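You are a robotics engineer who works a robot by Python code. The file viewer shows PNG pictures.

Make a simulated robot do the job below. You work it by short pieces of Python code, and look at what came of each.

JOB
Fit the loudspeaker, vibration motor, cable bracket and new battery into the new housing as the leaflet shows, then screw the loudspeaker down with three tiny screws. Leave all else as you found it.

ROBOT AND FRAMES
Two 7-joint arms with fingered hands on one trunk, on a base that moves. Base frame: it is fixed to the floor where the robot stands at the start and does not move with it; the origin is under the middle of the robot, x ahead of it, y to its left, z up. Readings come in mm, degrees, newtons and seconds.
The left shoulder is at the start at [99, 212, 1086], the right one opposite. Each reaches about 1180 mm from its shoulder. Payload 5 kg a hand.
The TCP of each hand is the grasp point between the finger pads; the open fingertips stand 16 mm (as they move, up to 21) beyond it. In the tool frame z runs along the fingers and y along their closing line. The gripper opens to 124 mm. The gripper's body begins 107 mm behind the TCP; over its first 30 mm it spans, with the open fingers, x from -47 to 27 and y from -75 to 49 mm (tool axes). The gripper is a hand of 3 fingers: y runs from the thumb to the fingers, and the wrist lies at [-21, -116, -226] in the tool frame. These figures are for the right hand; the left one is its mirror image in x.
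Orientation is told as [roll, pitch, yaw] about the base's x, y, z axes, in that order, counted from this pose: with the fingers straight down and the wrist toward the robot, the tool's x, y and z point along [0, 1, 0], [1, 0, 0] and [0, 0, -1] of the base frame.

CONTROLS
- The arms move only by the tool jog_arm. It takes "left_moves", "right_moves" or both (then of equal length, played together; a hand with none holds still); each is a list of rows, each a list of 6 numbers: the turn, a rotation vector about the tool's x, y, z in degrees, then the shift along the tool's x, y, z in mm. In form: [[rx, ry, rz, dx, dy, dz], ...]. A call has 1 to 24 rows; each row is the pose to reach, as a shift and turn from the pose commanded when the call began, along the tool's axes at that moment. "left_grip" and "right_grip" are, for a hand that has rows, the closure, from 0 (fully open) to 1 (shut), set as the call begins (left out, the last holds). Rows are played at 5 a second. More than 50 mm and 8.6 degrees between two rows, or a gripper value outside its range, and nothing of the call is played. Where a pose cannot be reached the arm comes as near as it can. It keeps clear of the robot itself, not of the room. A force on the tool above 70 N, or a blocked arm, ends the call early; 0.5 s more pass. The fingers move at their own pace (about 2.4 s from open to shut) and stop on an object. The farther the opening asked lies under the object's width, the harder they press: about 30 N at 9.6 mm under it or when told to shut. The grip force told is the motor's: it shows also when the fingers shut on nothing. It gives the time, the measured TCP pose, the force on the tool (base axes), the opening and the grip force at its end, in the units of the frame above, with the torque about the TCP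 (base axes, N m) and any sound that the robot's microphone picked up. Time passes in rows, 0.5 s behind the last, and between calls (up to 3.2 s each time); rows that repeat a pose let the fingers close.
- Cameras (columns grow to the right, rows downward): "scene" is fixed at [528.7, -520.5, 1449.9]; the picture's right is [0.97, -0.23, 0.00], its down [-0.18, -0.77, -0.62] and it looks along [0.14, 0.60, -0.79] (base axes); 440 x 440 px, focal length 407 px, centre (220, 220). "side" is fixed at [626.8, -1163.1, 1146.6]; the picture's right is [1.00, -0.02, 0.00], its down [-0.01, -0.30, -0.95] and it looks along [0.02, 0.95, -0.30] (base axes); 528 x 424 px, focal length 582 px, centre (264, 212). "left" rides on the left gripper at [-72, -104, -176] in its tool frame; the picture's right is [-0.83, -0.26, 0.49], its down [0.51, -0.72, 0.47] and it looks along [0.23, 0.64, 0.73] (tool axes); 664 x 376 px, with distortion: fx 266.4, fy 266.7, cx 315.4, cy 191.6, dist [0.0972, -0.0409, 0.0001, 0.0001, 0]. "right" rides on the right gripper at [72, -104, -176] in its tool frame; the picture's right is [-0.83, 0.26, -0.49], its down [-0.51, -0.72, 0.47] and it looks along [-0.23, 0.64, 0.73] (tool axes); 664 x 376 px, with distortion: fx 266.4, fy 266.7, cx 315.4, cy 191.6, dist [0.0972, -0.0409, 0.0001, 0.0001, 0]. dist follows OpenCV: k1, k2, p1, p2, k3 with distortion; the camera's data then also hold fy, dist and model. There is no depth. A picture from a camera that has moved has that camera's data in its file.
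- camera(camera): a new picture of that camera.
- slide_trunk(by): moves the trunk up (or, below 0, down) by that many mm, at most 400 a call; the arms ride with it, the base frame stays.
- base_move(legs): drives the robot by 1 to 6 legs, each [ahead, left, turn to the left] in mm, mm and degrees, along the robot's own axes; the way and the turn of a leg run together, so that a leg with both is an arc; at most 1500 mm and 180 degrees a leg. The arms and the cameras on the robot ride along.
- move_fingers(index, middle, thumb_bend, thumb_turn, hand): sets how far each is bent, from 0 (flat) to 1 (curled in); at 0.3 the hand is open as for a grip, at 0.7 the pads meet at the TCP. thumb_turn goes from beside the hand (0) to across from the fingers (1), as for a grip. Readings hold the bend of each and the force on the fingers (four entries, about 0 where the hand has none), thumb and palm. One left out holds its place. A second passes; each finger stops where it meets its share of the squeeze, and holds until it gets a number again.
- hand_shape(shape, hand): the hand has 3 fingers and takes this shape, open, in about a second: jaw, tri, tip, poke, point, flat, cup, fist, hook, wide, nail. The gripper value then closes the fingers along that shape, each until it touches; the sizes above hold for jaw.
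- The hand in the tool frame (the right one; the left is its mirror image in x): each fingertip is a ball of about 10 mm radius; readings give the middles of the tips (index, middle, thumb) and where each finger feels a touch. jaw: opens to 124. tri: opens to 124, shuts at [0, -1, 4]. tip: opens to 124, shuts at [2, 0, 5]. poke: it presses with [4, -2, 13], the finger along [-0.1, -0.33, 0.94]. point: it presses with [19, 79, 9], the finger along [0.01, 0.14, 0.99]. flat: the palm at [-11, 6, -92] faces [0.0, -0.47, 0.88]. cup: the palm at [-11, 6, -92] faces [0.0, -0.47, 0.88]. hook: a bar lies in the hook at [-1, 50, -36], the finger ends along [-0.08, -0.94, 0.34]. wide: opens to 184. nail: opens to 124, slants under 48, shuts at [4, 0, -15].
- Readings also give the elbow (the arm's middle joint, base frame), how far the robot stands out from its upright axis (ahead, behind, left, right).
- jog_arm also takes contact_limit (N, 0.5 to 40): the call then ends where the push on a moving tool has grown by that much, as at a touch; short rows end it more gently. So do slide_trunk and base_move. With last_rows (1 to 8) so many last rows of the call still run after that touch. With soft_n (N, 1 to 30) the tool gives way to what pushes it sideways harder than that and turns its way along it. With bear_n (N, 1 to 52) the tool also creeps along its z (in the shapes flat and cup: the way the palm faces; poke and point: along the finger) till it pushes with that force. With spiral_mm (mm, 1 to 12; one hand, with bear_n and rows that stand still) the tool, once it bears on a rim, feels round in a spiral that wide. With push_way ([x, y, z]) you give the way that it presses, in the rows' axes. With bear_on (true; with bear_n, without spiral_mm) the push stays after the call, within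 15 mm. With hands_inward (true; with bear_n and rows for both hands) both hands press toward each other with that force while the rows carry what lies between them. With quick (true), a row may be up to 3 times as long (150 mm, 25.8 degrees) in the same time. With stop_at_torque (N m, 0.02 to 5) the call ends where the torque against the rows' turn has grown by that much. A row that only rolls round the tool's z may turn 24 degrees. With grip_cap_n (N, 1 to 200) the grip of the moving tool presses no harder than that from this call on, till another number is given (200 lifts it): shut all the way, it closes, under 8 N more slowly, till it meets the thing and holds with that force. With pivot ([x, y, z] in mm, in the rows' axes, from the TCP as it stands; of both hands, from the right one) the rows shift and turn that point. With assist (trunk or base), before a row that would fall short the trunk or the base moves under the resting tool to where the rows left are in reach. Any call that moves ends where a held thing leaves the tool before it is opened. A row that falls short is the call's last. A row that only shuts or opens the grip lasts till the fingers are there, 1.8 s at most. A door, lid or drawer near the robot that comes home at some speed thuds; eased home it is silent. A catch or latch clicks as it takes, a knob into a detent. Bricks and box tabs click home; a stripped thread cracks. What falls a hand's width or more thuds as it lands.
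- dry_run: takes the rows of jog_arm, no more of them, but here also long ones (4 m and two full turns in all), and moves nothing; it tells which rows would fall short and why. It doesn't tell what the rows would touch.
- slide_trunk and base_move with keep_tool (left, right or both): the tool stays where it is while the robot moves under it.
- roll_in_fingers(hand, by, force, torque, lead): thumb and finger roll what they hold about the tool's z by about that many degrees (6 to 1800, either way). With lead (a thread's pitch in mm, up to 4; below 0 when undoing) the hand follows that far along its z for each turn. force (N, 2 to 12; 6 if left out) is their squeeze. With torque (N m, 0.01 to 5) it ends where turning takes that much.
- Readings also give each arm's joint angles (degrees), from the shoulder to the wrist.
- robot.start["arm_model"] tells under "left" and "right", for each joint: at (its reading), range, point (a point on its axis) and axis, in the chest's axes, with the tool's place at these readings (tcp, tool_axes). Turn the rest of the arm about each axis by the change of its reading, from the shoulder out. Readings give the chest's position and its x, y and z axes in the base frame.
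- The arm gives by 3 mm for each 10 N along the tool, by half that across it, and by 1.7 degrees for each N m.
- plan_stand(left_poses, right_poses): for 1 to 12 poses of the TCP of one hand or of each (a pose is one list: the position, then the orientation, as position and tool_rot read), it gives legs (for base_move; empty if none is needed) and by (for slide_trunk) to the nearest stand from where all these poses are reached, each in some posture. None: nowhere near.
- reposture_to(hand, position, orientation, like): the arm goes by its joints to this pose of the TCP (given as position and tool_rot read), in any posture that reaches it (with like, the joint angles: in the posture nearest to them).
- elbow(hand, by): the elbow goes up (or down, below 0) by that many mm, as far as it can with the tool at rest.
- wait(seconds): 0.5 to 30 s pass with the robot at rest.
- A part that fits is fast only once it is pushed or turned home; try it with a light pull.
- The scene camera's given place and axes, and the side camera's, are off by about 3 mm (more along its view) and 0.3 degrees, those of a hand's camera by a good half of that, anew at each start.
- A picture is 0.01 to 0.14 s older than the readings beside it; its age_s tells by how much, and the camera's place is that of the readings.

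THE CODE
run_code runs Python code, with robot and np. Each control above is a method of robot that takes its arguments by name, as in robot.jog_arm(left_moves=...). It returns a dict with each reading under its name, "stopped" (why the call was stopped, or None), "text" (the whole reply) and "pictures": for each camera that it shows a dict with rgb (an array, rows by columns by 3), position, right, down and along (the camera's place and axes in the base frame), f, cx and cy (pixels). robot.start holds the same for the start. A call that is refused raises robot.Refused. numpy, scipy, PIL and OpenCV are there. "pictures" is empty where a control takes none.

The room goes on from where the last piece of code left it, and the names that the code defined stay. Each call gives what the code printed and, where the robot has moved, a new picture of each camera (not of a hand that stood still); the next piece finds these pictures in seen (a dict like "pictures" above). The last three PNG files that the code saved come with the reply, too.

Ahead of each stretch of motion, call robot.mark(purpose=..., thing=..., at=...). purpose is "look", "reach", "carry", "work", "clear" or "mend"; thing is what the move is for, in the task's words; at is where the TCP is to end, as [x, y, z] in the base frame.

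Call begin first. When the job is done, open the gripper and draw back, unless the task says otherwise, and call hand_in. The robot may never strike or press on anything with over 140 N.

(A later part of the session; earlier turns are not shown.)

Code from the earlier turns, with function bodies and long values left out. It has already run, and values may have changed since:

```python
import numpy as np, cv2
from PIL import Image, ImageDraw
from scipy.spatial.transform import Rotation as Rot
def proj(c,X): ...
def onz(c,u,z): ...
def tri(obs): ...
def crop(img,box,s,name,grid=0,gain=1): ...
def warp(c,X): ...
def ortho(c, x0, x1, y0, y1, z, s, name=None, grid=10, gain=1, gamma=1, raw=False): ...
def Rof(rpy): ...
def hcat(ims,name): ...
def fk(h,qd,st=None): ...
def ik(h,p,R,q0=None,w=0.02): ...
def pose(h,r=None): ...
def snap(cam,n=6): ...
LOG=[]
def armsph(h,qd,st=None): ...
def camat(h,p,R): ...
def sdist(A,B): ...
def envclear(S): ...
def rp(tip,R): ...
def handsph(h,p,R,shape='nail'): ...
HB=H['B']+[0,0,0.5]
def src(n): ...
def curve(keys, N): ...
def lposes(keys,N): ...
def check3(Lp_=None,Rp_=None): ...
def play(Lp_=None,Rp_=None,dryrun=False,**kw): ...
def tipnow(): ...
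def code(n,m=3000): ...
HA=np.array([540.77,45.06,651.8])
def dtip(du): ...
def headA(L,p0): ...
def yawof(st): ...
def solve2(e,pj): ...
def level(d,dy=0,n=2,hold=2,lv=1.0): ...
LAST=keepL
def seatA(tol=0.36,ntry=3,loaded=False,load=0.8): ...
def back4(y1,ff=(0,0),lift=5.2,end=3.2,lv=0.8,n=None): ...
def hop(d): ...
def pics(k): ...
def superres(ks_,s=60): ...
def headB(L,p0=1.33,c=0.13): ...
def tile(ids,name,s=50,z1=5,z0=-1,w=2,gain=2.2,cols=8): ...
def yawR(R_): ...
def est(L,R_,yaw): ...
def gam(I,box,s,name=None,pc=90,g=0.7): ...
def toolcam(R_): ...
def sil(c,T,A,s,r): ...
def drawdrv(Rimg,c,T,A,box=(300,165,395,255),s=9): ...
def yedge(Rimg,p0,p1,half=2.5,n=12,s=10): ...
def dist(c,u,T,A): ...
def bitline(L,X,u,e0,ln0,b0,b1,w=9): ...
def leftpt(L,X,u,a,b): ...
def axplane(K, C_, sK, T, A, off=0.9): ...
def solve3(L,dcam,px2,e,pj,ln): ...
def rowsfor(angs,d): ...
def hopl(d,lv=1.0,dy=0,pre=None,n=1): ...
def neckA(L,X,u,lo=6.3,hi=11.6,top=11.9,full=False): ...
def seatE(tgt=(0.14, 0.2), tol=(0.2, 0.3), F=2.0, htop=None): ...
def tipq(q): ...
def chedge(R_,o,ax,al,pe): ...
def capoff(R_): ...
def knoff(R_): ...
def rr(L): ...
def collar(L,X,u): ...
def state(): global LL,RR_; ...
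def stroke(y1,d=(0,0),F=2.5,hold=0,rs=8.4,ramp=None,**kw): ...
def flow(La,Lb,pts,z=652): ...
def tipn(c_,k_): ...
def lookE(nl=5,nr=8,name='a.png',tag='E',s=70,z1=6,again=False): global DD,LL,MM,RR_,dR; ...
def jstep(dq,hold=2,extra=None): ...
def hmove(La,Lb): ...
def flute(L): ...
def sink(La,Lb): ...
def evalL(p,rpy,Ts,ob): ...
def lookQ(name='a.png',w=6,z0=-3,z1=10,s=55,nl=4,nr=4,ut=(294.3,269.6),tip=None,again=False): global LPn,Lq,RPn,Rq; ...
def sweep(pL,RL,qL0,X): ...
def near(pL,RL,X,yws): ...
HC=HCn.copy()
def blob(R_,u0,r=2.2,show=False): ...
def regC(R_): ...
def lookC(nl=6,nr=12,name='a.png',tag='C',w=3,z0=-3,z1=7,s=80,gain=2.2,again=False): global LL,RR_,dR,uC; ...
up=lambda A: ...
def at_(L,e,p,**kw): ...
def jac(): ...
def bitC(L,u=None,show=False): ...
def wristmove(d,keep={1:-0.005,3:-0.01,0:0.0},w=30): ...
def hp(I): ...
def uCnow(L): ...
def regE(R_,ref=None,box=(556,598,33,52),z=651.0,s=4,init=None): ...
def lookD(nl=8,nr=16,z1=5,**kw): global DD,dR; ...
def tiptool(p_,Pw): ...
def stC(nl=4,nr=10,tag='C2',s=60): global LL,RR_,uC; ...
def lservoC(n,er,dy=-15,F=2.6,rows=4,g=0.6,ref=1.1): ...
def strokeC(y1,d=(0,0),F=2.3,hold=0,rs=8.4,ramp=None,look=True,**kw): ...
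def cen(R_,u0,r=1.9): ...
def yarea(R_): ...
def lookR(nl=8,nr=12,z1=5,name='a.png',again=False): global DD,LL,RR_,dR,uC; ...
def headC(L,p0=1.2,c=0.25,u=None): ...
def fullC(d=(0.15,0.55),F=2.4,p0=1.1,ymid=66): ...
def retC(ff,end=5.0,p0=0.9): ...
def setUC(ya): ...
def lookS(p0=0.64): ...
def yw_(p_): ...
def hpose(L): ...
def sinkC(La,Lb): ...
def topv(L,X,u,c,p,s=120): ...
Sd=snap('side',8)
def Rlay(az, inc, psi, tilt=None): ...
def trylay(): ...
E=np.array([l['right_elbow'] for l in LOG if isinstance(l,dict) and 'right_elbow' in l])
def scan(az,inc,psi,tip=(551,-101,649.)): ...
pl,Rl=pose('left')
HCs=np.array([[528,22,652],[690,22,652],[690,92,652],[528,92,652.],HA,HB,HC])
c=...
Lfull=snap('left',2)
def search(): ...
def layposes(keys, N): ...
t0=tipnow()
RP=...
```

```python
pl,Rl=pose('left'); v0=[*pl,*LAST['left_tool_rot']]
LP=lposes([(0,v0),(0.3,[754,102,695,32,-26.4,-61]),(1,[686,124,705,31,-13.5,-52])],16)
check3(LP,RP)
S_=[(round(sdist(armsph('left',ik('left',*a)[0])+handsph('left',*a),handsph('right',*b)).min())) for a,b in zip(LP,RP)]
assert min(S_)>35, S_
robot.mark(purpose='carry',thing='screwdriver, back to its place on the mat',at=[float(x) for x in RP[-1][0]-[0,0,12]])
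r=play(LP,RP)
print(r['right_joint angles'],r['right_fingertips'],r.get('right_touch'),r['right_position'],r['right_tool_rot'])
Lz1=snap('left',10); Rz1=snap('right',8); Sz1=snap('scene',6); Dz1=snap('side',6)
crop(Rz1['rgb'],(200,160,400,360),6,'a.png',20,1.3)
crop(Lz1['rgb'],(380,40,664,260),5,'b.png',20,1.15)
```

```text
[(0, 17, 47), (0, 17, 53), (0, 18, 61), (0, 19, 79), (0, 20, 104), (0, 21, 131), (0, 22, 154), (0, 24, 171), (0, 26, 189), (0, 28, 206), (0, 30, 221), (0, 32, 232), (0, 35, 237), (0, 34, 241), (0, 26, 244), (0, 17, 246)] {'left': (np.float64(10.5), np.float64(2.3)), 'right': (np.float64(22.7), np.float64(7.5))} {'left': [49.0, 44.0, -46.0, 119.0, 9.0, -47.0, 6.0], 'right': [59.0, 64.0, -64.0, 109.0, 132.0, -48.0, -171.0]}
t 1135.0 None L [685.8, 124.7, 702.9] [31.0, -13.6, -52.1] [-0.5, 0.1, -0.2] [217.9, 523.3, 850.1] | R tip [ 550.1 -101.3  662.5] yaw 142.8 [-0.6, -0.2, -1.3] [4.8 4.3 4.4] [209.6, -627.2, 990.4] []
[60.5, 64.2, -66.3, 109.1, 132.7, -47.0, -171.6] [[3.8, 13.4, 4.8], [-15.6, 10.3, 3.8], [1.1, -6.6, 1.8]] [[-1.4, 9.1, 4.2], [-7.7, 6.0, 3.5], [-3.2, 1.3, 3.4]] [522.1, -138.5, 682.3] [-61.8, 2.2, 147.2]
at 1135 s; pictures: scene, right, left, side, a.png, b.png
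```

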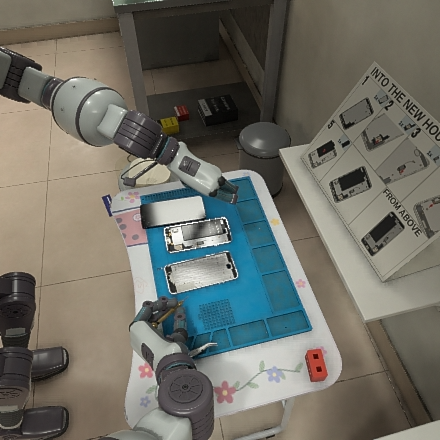

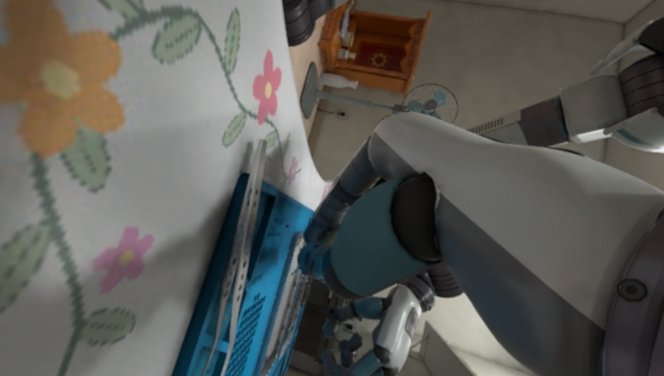

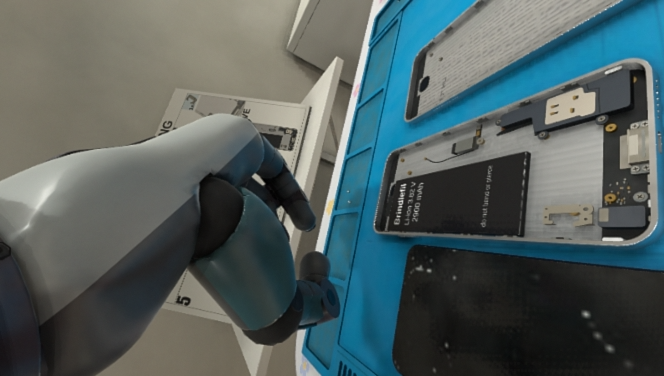

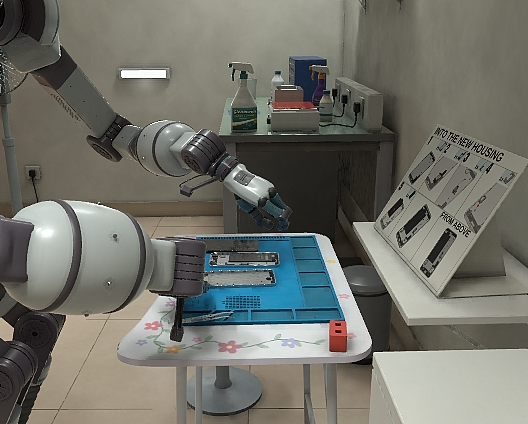

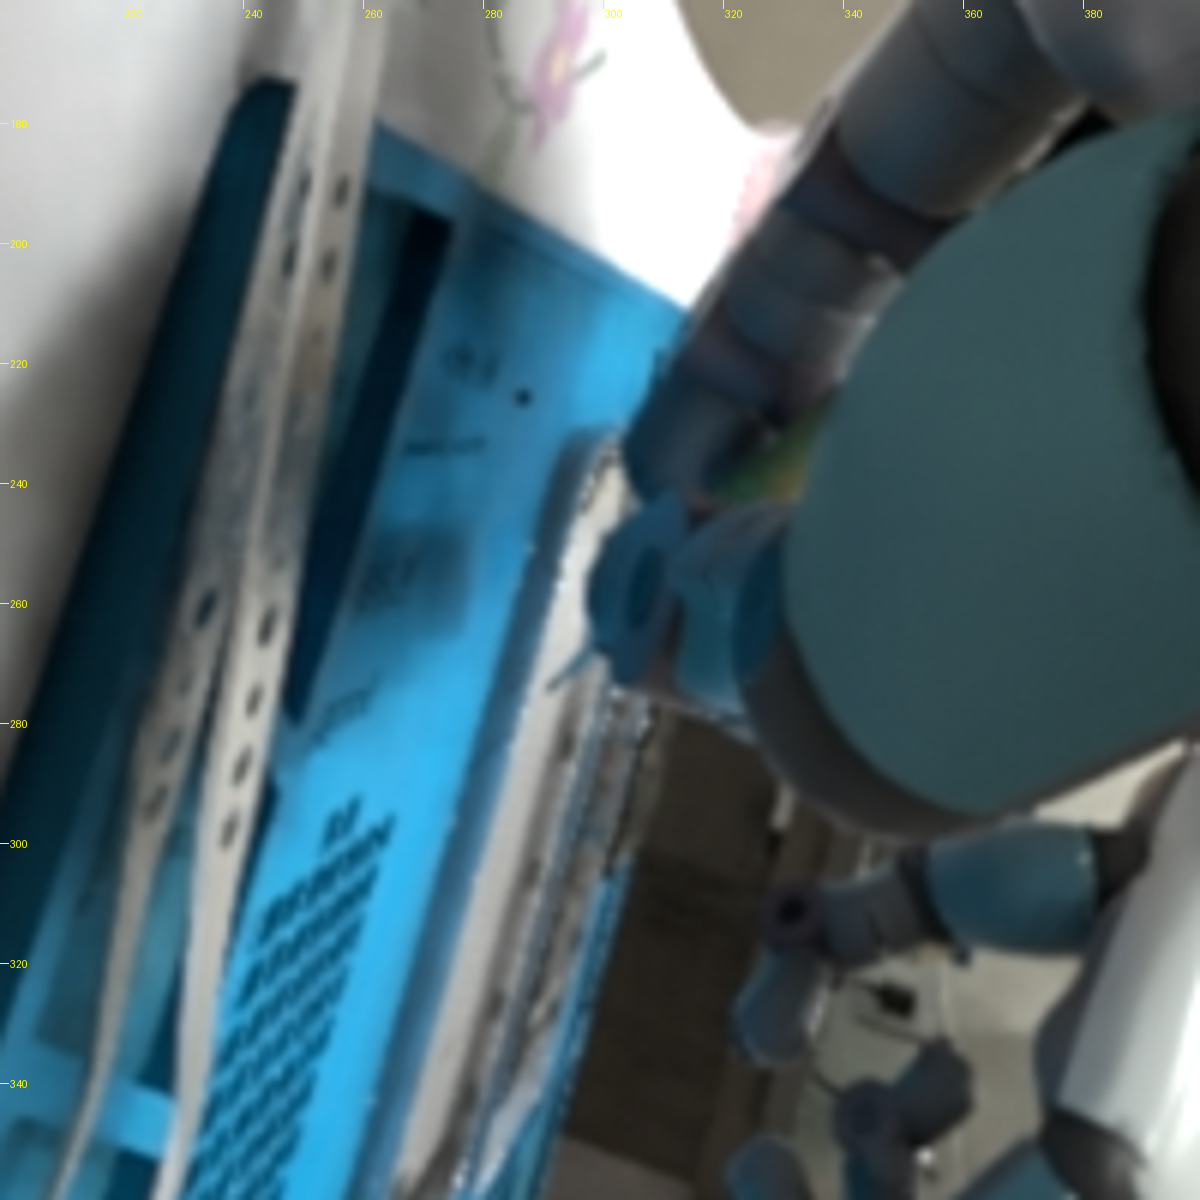

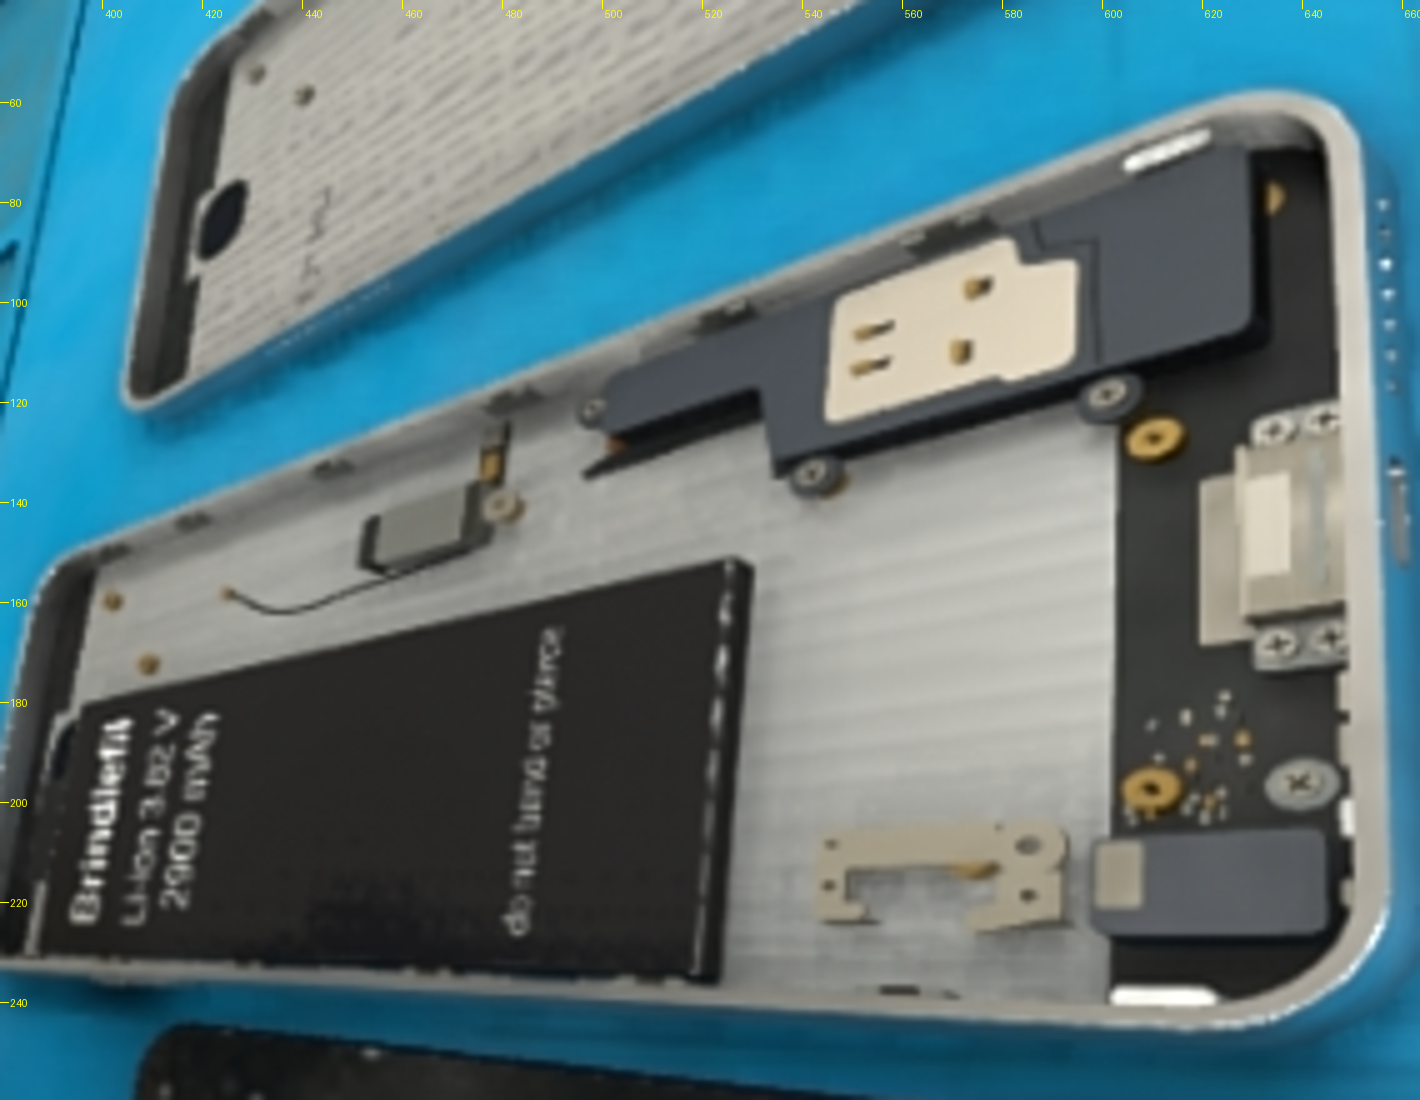

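```python
Xd,e=tri([(Rz1,(286.3,225.2)),(Sd,(192.5-0.5,296.5-0.5))]); print(Xd,e,onz(Rz1,(286.3,225.2),648.6),onz(Sd,(192.3,296),648.6))
cands=[(k,v) for k,v in list(globals().items()) if isinstance(v,dict) and 'rgb' in v and 'position' in v and 'st' in v and k not in ('c','cr','cd')]
Xd=onz(Sd,(192.3+0.9,296-1.35),648.6); print(Xd)
out=[]
for k,v in cands:
    try:
        u=proj(v,Xd); h,w=v['rgb'].shape[:2]; d=Xd-np.array(v['position'])
        if 10<u[0]<w-10 and 10<u[1]<h-10 and d@np.array(v['along'])>0: out.append((round(v['st'].get('t',0)),k,round(v['f']/np.linalg.norm(d),2)))
    except Exception as ex: pass
out.sort(); print([o for o in out if o[2]>0.9][:150])
a=ortho(Lz1,515,700,10,105,652,7,None,10,1.15); a.save('a.png')
```

```text
[ 509.27 -133.73  653.04] [array([ 2.46, -2.21]), array([1.24, 0.72])] [ 511.9  -121.52  648.6 ] [ 506.11 -121.13  648.6 ]
[ 507.28 -115.07  648.6 ]
[(6, 'R1', np.float64(1.11)), (6, 'R1_', np.float64(1.13)), (14, 'R3', np.float64(1.29)), (15, 'R4', np.float64(1.27)), (17, 'R5', np.float64(1.26)), (20, 'R6', np.float64(1.24)), (20, 'R6_', np.float64(1.27)), (23, 'R7', np.float64(1.24)), (24, 'R8', np.float64(1.12)), (40, 'Re', np.float64(1.42)), (42, 'Rf', np.float64(1.36)), (126, 'RI', np.float64(0.94)), (129, 'RJ', np.float64(1.01)), (139, 'Lsd', np.float64(1.12)), (145, 'c0_', np.float64(1.21)), (146, 'Lh1', np.float64(1.19)), (230, 'Lg5', np.float64(1.05)), (240, 'Lg7', np.float64(1.05)), (244, 'Lg9', np.float64(1.05)), (258, 'Lg11', np.float64(1.05)), (265, 'Lg13', np.float64(0.92)), (354, 'Rc34', np.float64(0.91)), (375, 'Rc44', np.float64(0.91)), (383, 'Rc45', np.float64(1.02)), (389, 'Rc46', np.float64(1.02)), (396, 'Rc47', np.float64(1.02)), (397, 'Rc48', np.float64(1.02)), (404, 'Rc49', np.float64(1.02)), (406, 'Rc50', np.float64(1.1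)), (408, 'Rc51', np.float64(1.09)), (521, 'Rn', np.float64(0.92)), (714, 'RA0', np.float64(0.93)), (714, 'RRA', np.float64(0.93)), (1130, 'RR_', np.float64(1.17)), (1131, 'Rc', np.float64(1.14)), (1135, 'Rz1', np.float64(1.08))]
at 1135 s; pictures: a.png
```

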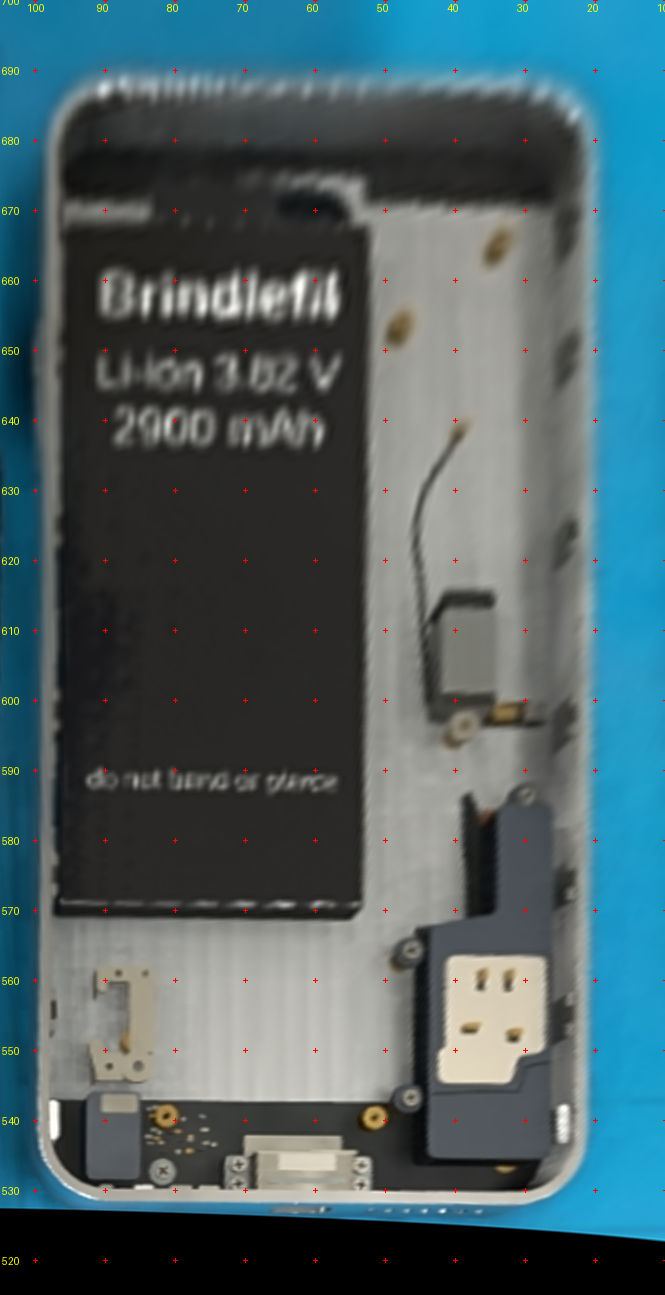

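```python
ims=[]
for k in ['R3','R5','Re','RJ','Rsd','Lh1','Rh1','Rc50','Rz1']:
    ims.append(ortho(globals()[k],490,530,-140,-100,648.6,5,None,0,1.3))
hcat(ims,'a.png')
sc=[(round(v['st'].get('t',0)),k) for k,v in cands if v['rgb'].shape[:2]==(424,528)]
sc.sort(); print(sc)
sel=[sc[i][1] for i in np.linspace(0,len(sc)-1,10).astype(int)]; print(sel)
hcat([crop(globals()[k]['rgb'],(182,286,204,308),8,None,0,1.3) for k in sel],'b.png')
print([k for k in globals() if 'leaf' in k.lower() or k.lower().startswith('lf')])
```

```text
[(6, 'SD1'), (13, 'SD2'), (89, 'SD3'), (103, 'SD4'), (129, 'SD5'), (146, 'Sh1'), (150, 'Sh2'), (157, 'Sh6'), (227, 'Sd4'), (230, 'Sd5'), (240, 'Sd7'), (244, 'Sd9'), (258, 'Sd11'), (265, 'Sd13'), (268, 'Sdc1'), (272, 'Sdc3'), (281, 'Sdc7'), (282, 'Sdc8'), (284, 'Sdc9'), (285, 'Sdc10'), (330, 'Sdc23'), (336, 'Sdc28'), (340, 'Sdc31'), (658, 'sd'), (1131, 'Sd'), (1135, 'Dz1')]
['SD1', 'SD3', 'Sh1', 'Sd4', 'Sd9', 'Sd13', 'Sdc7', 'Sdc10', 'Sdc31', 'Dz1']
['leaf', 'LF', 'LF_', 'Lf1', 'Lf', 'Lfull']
at 1135 s; pictures: a.png, b.png
```

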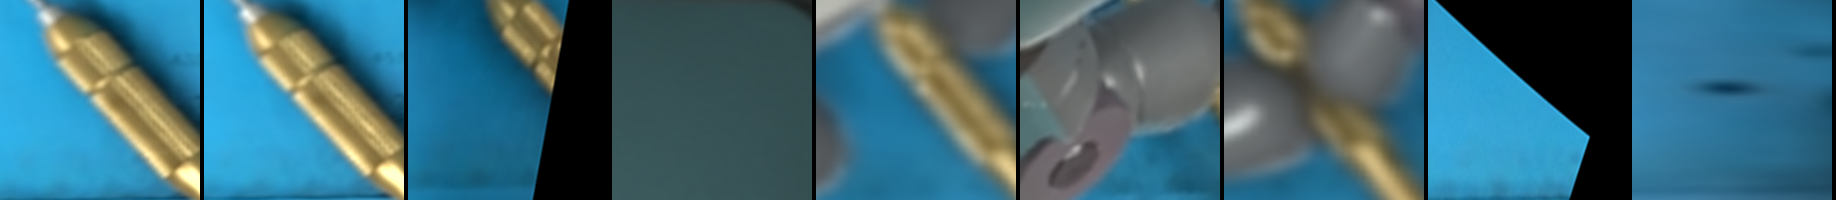

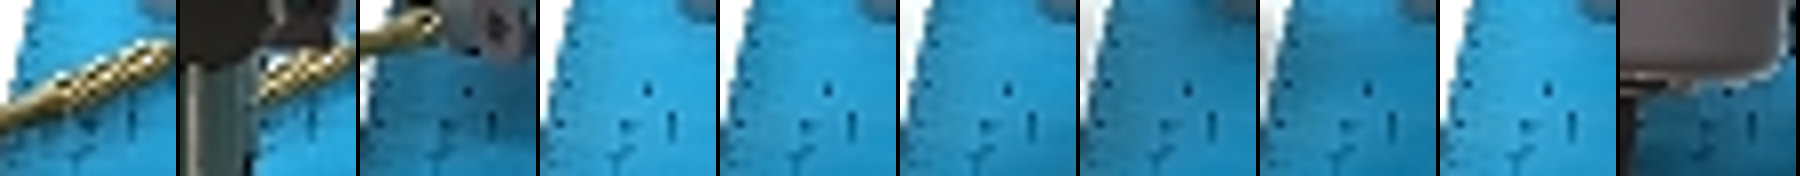

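```python
for k in ['leaf','LF','LF_']:
    v=globals()[k]; print(k,type(v), getattr(v,'size',None) if not isinstance(v,dict) else list(v.keys())[:5])
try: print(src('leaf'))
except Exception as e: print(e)
hits=[]
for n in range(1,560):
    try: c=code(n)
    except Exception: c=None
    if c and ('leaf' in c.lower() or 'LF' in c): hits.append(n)
print(hits)
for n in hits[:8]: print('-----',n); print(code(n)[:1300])
```

```text
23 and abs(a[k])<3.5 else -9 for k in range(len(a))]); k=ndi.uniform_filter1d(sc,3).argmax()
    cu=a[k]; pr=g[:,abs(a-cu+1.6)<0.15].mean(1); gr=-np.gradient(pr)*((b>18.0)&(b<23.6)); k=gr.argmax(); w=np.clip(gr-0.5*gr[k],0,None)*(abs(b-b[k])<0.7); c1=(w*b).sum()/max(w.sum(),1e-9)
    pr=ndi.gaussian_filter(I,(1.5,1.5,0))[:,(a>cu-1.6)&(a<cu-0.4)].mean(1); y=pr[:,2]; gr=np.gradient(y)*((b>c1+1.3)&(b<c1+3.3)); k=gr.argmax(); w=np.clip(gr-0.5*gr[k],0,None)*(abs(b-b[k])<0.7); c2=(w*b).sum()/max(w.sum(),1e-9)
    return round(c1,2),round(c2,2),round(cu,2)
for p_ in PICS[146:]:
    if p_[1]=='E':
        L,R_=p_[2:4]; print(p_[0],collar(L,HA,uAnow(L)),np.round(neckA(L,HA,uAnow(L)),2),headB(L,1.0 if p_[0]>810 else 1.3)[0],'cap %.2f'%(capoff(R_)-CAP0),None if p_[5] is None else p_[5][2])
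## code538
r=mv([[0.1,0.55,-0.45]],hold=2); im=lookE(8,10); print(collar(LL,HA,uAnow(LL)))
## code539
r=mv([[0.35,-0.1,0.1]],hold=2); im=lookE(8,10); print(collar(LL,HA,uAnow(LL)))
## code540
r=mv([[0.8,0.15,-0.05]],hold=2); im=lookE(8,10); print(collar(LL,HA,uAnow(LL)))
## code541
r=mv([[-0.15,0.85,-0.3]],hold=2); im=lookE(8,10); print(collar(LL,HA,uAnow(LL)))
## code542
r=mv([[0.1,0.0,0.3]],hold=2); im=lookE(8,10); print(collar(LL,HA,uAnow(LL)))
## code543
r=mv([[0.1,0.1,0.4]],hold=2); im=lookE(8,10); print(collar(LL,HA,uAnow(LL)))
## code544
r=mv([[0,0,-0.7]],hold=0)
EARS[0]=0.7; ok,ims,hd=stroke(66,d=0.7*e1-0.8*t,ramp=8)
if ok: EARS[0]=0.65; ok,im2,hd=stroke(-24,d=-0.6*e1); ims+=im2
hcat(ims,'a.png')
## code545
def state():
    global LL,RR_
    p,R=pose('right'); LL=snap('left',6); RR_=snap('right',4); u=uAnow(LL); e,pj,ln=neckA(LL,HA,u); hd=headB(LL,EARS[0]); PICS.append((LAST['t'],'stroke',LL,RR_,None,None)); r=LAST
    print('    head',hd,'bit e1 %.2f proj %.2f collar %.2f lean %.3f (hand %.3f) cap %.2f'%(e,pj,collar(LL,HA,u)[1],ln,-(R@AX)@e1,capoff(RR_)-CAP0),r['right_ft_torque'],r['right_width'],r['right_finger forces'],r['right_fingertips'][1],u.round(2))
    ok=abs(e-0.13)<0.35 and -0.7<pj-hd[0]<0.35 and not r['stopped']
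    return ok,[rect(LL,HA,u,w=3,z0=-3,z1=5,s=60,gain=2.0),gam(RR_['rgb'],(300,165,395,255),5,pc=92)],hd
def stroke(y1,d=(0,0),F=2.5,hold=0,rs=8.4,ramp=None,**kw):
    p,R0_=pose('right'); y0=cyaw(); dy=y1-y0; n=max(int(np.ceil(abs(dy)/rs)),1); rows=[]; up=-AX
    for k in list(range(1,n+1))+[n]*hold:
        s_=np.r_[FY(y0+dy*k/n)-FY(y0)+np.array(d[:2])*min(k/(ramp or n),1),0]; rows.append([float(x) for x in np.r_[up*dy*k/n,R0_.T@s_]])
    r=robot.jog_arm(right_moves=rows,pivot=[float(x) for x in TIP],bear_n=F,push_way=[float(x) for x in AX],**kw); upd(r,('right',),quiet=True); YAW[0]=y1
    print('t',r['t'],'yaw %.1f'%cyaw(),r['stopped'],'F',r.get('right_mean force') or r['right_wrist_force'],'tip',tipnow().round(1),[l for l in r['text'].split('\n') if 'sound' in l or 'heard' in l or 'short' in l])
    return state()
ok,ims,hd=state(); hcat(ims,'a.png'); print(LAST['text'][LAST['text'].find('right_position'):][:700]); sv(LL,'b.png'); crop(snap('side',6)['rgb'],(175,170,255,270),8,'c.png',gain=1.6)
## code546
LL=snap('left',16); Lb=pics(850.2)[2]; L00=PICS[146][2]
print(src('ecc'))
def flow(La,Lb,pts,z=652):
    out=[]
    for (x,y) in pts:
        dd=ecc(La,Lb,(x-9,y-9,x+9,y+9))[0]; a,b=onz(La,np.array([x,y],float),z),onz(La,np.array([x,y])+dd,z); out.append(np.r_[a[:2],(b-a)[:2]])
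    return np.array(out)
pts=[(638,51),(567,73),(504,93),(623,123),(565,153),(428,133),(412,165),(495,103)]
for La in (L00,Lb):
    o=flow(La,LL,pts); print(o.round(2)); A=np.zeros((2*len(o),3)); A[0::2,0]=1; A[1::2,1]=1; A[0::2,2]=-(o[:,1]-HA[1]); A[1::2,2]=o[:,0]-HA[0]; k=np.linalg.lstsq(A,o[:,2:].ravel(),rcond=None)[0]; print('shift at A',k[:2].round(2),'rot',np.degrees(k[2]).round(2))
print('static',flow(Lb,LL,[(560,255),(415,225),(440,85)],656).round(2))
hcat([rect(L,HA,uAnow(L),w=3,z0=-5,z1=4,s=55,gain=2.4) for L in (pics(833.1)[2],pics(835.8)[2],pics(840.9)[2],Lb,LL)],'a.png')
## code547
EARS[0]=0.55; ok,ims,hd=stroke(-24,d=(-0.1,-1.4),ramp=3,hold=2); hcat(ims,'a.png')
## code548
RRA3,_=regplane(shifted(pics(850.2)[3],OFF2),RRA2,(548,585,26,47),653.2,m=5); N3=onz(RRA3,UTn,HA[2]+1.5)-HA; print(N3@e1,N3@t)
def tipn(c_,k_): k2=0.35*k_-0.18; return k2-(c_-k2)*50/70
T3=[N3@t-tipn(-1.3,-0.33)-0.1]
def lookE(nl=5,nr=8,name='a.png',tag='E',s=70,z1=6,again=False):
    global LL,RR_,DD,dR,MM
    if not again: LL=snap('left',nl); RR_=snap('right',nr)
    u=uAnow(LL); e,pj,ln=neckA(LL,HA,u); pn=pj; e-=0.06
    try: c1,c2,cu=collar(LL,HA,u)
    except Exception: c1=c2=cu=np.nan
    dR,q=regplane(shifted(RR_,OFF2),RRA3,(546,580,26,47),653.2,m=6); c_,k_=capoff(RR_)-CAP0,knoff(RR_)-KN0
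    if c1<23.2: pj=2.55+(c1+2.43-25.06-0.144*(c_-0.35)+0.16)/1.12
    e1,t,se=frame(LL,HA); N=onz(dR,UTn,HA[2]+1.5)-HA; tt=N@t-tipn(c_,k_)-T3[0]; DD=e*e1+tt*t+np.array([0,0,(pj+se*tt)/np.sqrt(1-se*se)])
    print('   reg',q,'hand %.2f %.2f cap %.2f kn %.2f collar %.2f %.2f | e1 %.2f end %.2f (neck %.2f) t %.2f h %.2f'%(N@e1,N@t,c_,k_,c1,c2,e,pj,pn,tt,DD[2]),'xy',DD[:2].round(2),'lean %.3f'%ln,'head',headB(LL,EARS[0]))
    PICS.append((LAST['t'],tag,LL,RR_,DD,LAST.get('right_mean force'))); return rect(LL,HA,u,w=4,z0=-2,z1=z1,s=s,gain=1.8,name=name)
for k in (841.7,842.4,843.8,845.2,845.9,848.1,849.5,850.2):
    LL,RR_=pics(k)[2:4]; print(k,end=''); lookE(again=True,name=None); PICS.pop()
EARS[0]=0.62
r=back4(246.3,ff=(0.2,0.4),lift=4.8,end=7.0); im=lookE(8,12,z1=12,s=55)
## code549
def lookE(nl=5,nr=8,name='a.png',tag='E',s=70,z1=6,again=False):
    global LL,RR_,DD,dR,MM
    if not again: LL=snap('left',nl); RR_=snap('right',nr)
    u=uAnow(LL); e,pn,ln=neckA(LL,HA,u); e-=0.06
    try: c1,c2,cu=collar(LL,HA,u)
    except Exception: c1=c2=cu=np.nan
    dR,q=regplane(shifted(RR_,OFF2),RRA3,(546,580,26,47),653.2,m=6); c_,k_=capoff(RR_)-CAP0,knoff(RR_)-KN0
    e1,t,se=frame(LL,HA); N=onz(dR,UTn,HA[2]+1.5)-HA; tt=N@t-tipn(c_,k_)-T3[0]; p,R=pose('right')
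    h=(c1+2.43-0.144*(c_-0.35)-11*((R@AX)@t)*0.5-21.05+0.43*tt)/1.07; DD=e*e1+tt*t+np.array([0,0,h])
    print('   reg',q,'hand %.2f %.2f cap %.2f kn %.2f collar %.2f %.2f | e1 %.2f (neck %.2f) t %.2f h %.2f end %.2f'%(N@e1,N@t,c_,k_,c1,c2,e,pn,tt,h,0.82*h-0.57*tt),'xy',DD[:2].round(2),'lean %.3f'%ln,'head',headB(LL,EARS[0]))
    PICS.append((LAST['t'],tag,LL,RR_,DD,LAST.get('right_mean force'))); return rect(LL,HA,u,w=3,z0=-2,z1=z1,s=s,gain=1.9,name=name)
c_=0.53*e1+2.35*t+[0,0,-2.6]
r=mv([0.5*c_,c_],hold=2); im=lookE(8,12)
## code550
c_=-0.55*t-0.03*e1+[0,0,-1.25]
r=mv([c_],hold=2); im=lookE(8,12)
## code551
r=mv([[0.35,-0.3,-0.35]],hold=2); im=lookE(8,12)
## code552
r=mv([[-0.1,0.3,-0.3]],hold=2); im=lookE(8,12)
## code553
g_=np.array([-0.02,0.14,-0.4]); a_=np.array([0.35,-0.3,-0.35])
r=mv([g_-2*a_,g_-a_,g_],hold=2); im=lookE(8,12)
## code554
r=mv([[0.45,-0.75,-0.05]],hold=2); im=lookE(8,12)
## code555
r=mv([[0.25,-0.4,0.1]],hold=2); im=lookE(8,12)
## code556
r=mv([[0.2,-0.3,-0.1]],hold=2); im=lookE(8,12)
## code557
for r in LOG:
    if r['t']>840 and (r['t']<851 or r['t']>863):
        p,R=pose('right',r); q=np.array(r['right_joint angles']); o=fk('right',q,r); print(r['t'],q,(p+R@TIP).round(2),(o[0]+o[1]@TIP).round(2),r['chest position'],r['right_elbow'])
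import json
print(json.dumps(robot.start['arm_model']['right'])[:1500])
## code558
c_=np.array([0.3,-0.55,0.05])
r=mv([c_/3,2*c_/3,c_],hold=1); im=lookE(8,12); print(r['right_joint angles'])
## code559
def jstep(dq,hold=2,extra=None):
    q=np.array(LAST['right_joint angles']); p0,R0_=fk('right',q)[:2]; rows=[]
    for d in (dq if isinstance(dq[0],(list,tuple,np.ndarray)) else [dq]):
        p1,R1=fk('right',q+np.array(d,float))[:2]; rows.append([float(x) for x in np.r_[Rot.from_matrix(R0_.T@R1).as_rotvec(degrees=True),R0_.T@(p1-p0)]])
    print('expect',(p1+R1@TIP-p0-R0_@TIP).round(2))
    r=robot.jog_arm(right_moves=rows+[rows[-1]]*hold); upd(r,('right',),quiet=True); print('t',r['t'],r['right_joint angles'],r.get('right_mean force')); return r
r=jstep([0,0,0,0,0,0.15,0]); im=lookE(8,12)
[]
at 1135 s; pictures: none, as the robot has not moved
```

```python
import io,contextlib
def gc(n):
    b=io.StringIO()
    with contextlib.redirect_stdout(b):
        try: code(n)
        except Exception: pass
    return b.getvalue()
for k in ['leaf','LF','LF_']:
    v=globals()[k]; print(k,type(v), getattr(v,'size',None) if not isinstance(v,dict) else list(v.keys())[:5])
hits=[n for n in range(1,200) if 'leaf' in gc(n).lower()]; print(hits)
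for n in hits[:5]: print(gc(n)[:1100])
```

```text
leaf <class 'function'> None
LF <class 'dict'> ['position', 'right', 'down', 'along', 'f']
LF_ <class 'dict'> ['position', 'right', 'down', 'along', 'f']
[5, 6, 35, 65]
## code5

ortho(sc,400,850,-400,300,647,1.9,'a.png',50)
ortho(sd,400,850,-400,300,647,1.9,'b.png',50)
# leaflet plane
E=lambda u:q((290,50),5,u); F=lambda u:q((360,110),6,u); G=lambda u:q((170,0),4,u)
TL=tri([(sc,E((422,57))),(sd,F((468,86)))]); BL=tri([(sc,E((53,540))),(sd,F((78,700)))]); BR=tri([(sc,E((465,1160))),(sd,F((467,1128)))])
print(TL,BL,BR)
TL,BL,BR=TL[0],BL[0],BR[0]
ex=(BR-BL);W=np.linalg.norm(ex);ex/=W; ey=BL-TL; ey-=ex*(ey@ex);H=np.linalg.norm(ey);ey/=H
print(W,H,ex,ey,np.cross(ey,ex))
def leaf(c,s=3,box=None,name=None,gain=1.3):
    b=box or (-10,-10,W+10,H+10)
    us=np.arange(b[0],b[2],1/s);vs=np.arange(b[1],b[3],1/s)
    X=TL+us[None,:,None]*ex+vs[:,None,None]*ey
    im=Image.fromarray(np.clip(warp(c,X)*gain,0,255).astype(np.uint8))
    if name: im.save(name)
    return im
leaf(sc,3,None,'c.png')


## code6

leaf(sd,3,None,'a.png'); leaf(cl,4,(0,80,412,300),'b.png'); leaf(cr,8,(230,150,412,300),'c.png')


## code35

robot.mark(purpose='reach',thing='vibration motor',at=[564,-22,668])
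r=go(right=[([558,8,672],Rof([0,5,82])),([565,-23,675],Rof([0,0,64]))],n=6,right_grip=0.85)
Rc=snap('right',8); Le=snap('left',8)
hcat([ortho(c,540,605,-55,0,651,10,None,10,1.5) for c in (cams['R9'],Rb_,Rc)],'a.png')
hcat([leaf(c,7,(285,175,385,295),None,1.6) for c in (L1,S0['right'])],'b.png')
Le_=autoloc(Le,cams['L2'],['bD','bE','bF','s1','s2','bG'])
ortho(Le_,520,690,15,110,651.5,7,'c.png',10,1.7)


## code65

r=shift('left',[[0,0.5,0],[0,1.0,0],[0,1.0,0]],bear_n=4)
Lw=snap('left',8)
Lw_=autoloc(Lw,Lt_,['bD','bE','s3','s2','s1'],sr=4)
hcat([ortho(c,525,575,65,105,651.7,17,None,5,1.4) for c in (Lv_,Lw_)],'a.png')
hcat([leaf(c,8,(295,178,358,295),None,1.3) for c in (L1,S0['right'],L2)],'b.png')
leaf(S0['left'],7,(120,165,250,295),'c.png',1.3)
at 1135 s; pictures: none, as the robot has not moved
```

```python
def leaf2(c,s,b,gain=1.3):
    sc_,sd_=robot.start['pictures']['scene'],robot.start['pictures']['side']
    E_=lambda u:np.array((290,50))+np.array(u)/5-0.5; F_=lambda u:np.array((360,110))+np.array(u)/6-0.5
    TL_=tri([(sc_,E_((422,57))),(sd_,F_((468,86)))])[0]; BL_=tri([(sc_,E_((53,540))),(sd_,F_((78,700)))])[0]; BR_=tri([(sc_,E_((465,1160))),(sd_,F_((467,1128)))])[0]
    ex_=BR_-BL_; ex_/=np.linalg.norm(ex_); ey_=BL_-TL_; ey_-=ex_*(ey_@ex_); ey_/=np.linalg.norm(ey_)
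    us=np.arange(b[0],b[2],1/s); vs=np.arange(b[1],b[3],1/s); X=TL_+us[None,:,None]*ex_+vs[:,None,None]*ey_
    return Image.fromarray(np.clip(warp(c,X)*gain,0,255).astype(np.uint8))
ims=[leaf2(robot.start['pictures']['right'],9,(295,175,362,298)),leaf2(Sz1,9,(295,175,362,298))]
ims.append(ortho(Lz1,520,695,15,105,652,6.3,None,0,1.15))
hcat(ims,'a.png')
hcat([leaf2(robot.start['pictures']['left'],4,(0,20,412,300),1.3)],'b.png')
```

```text
at 1135 s; pictures: a.png, b.png
```

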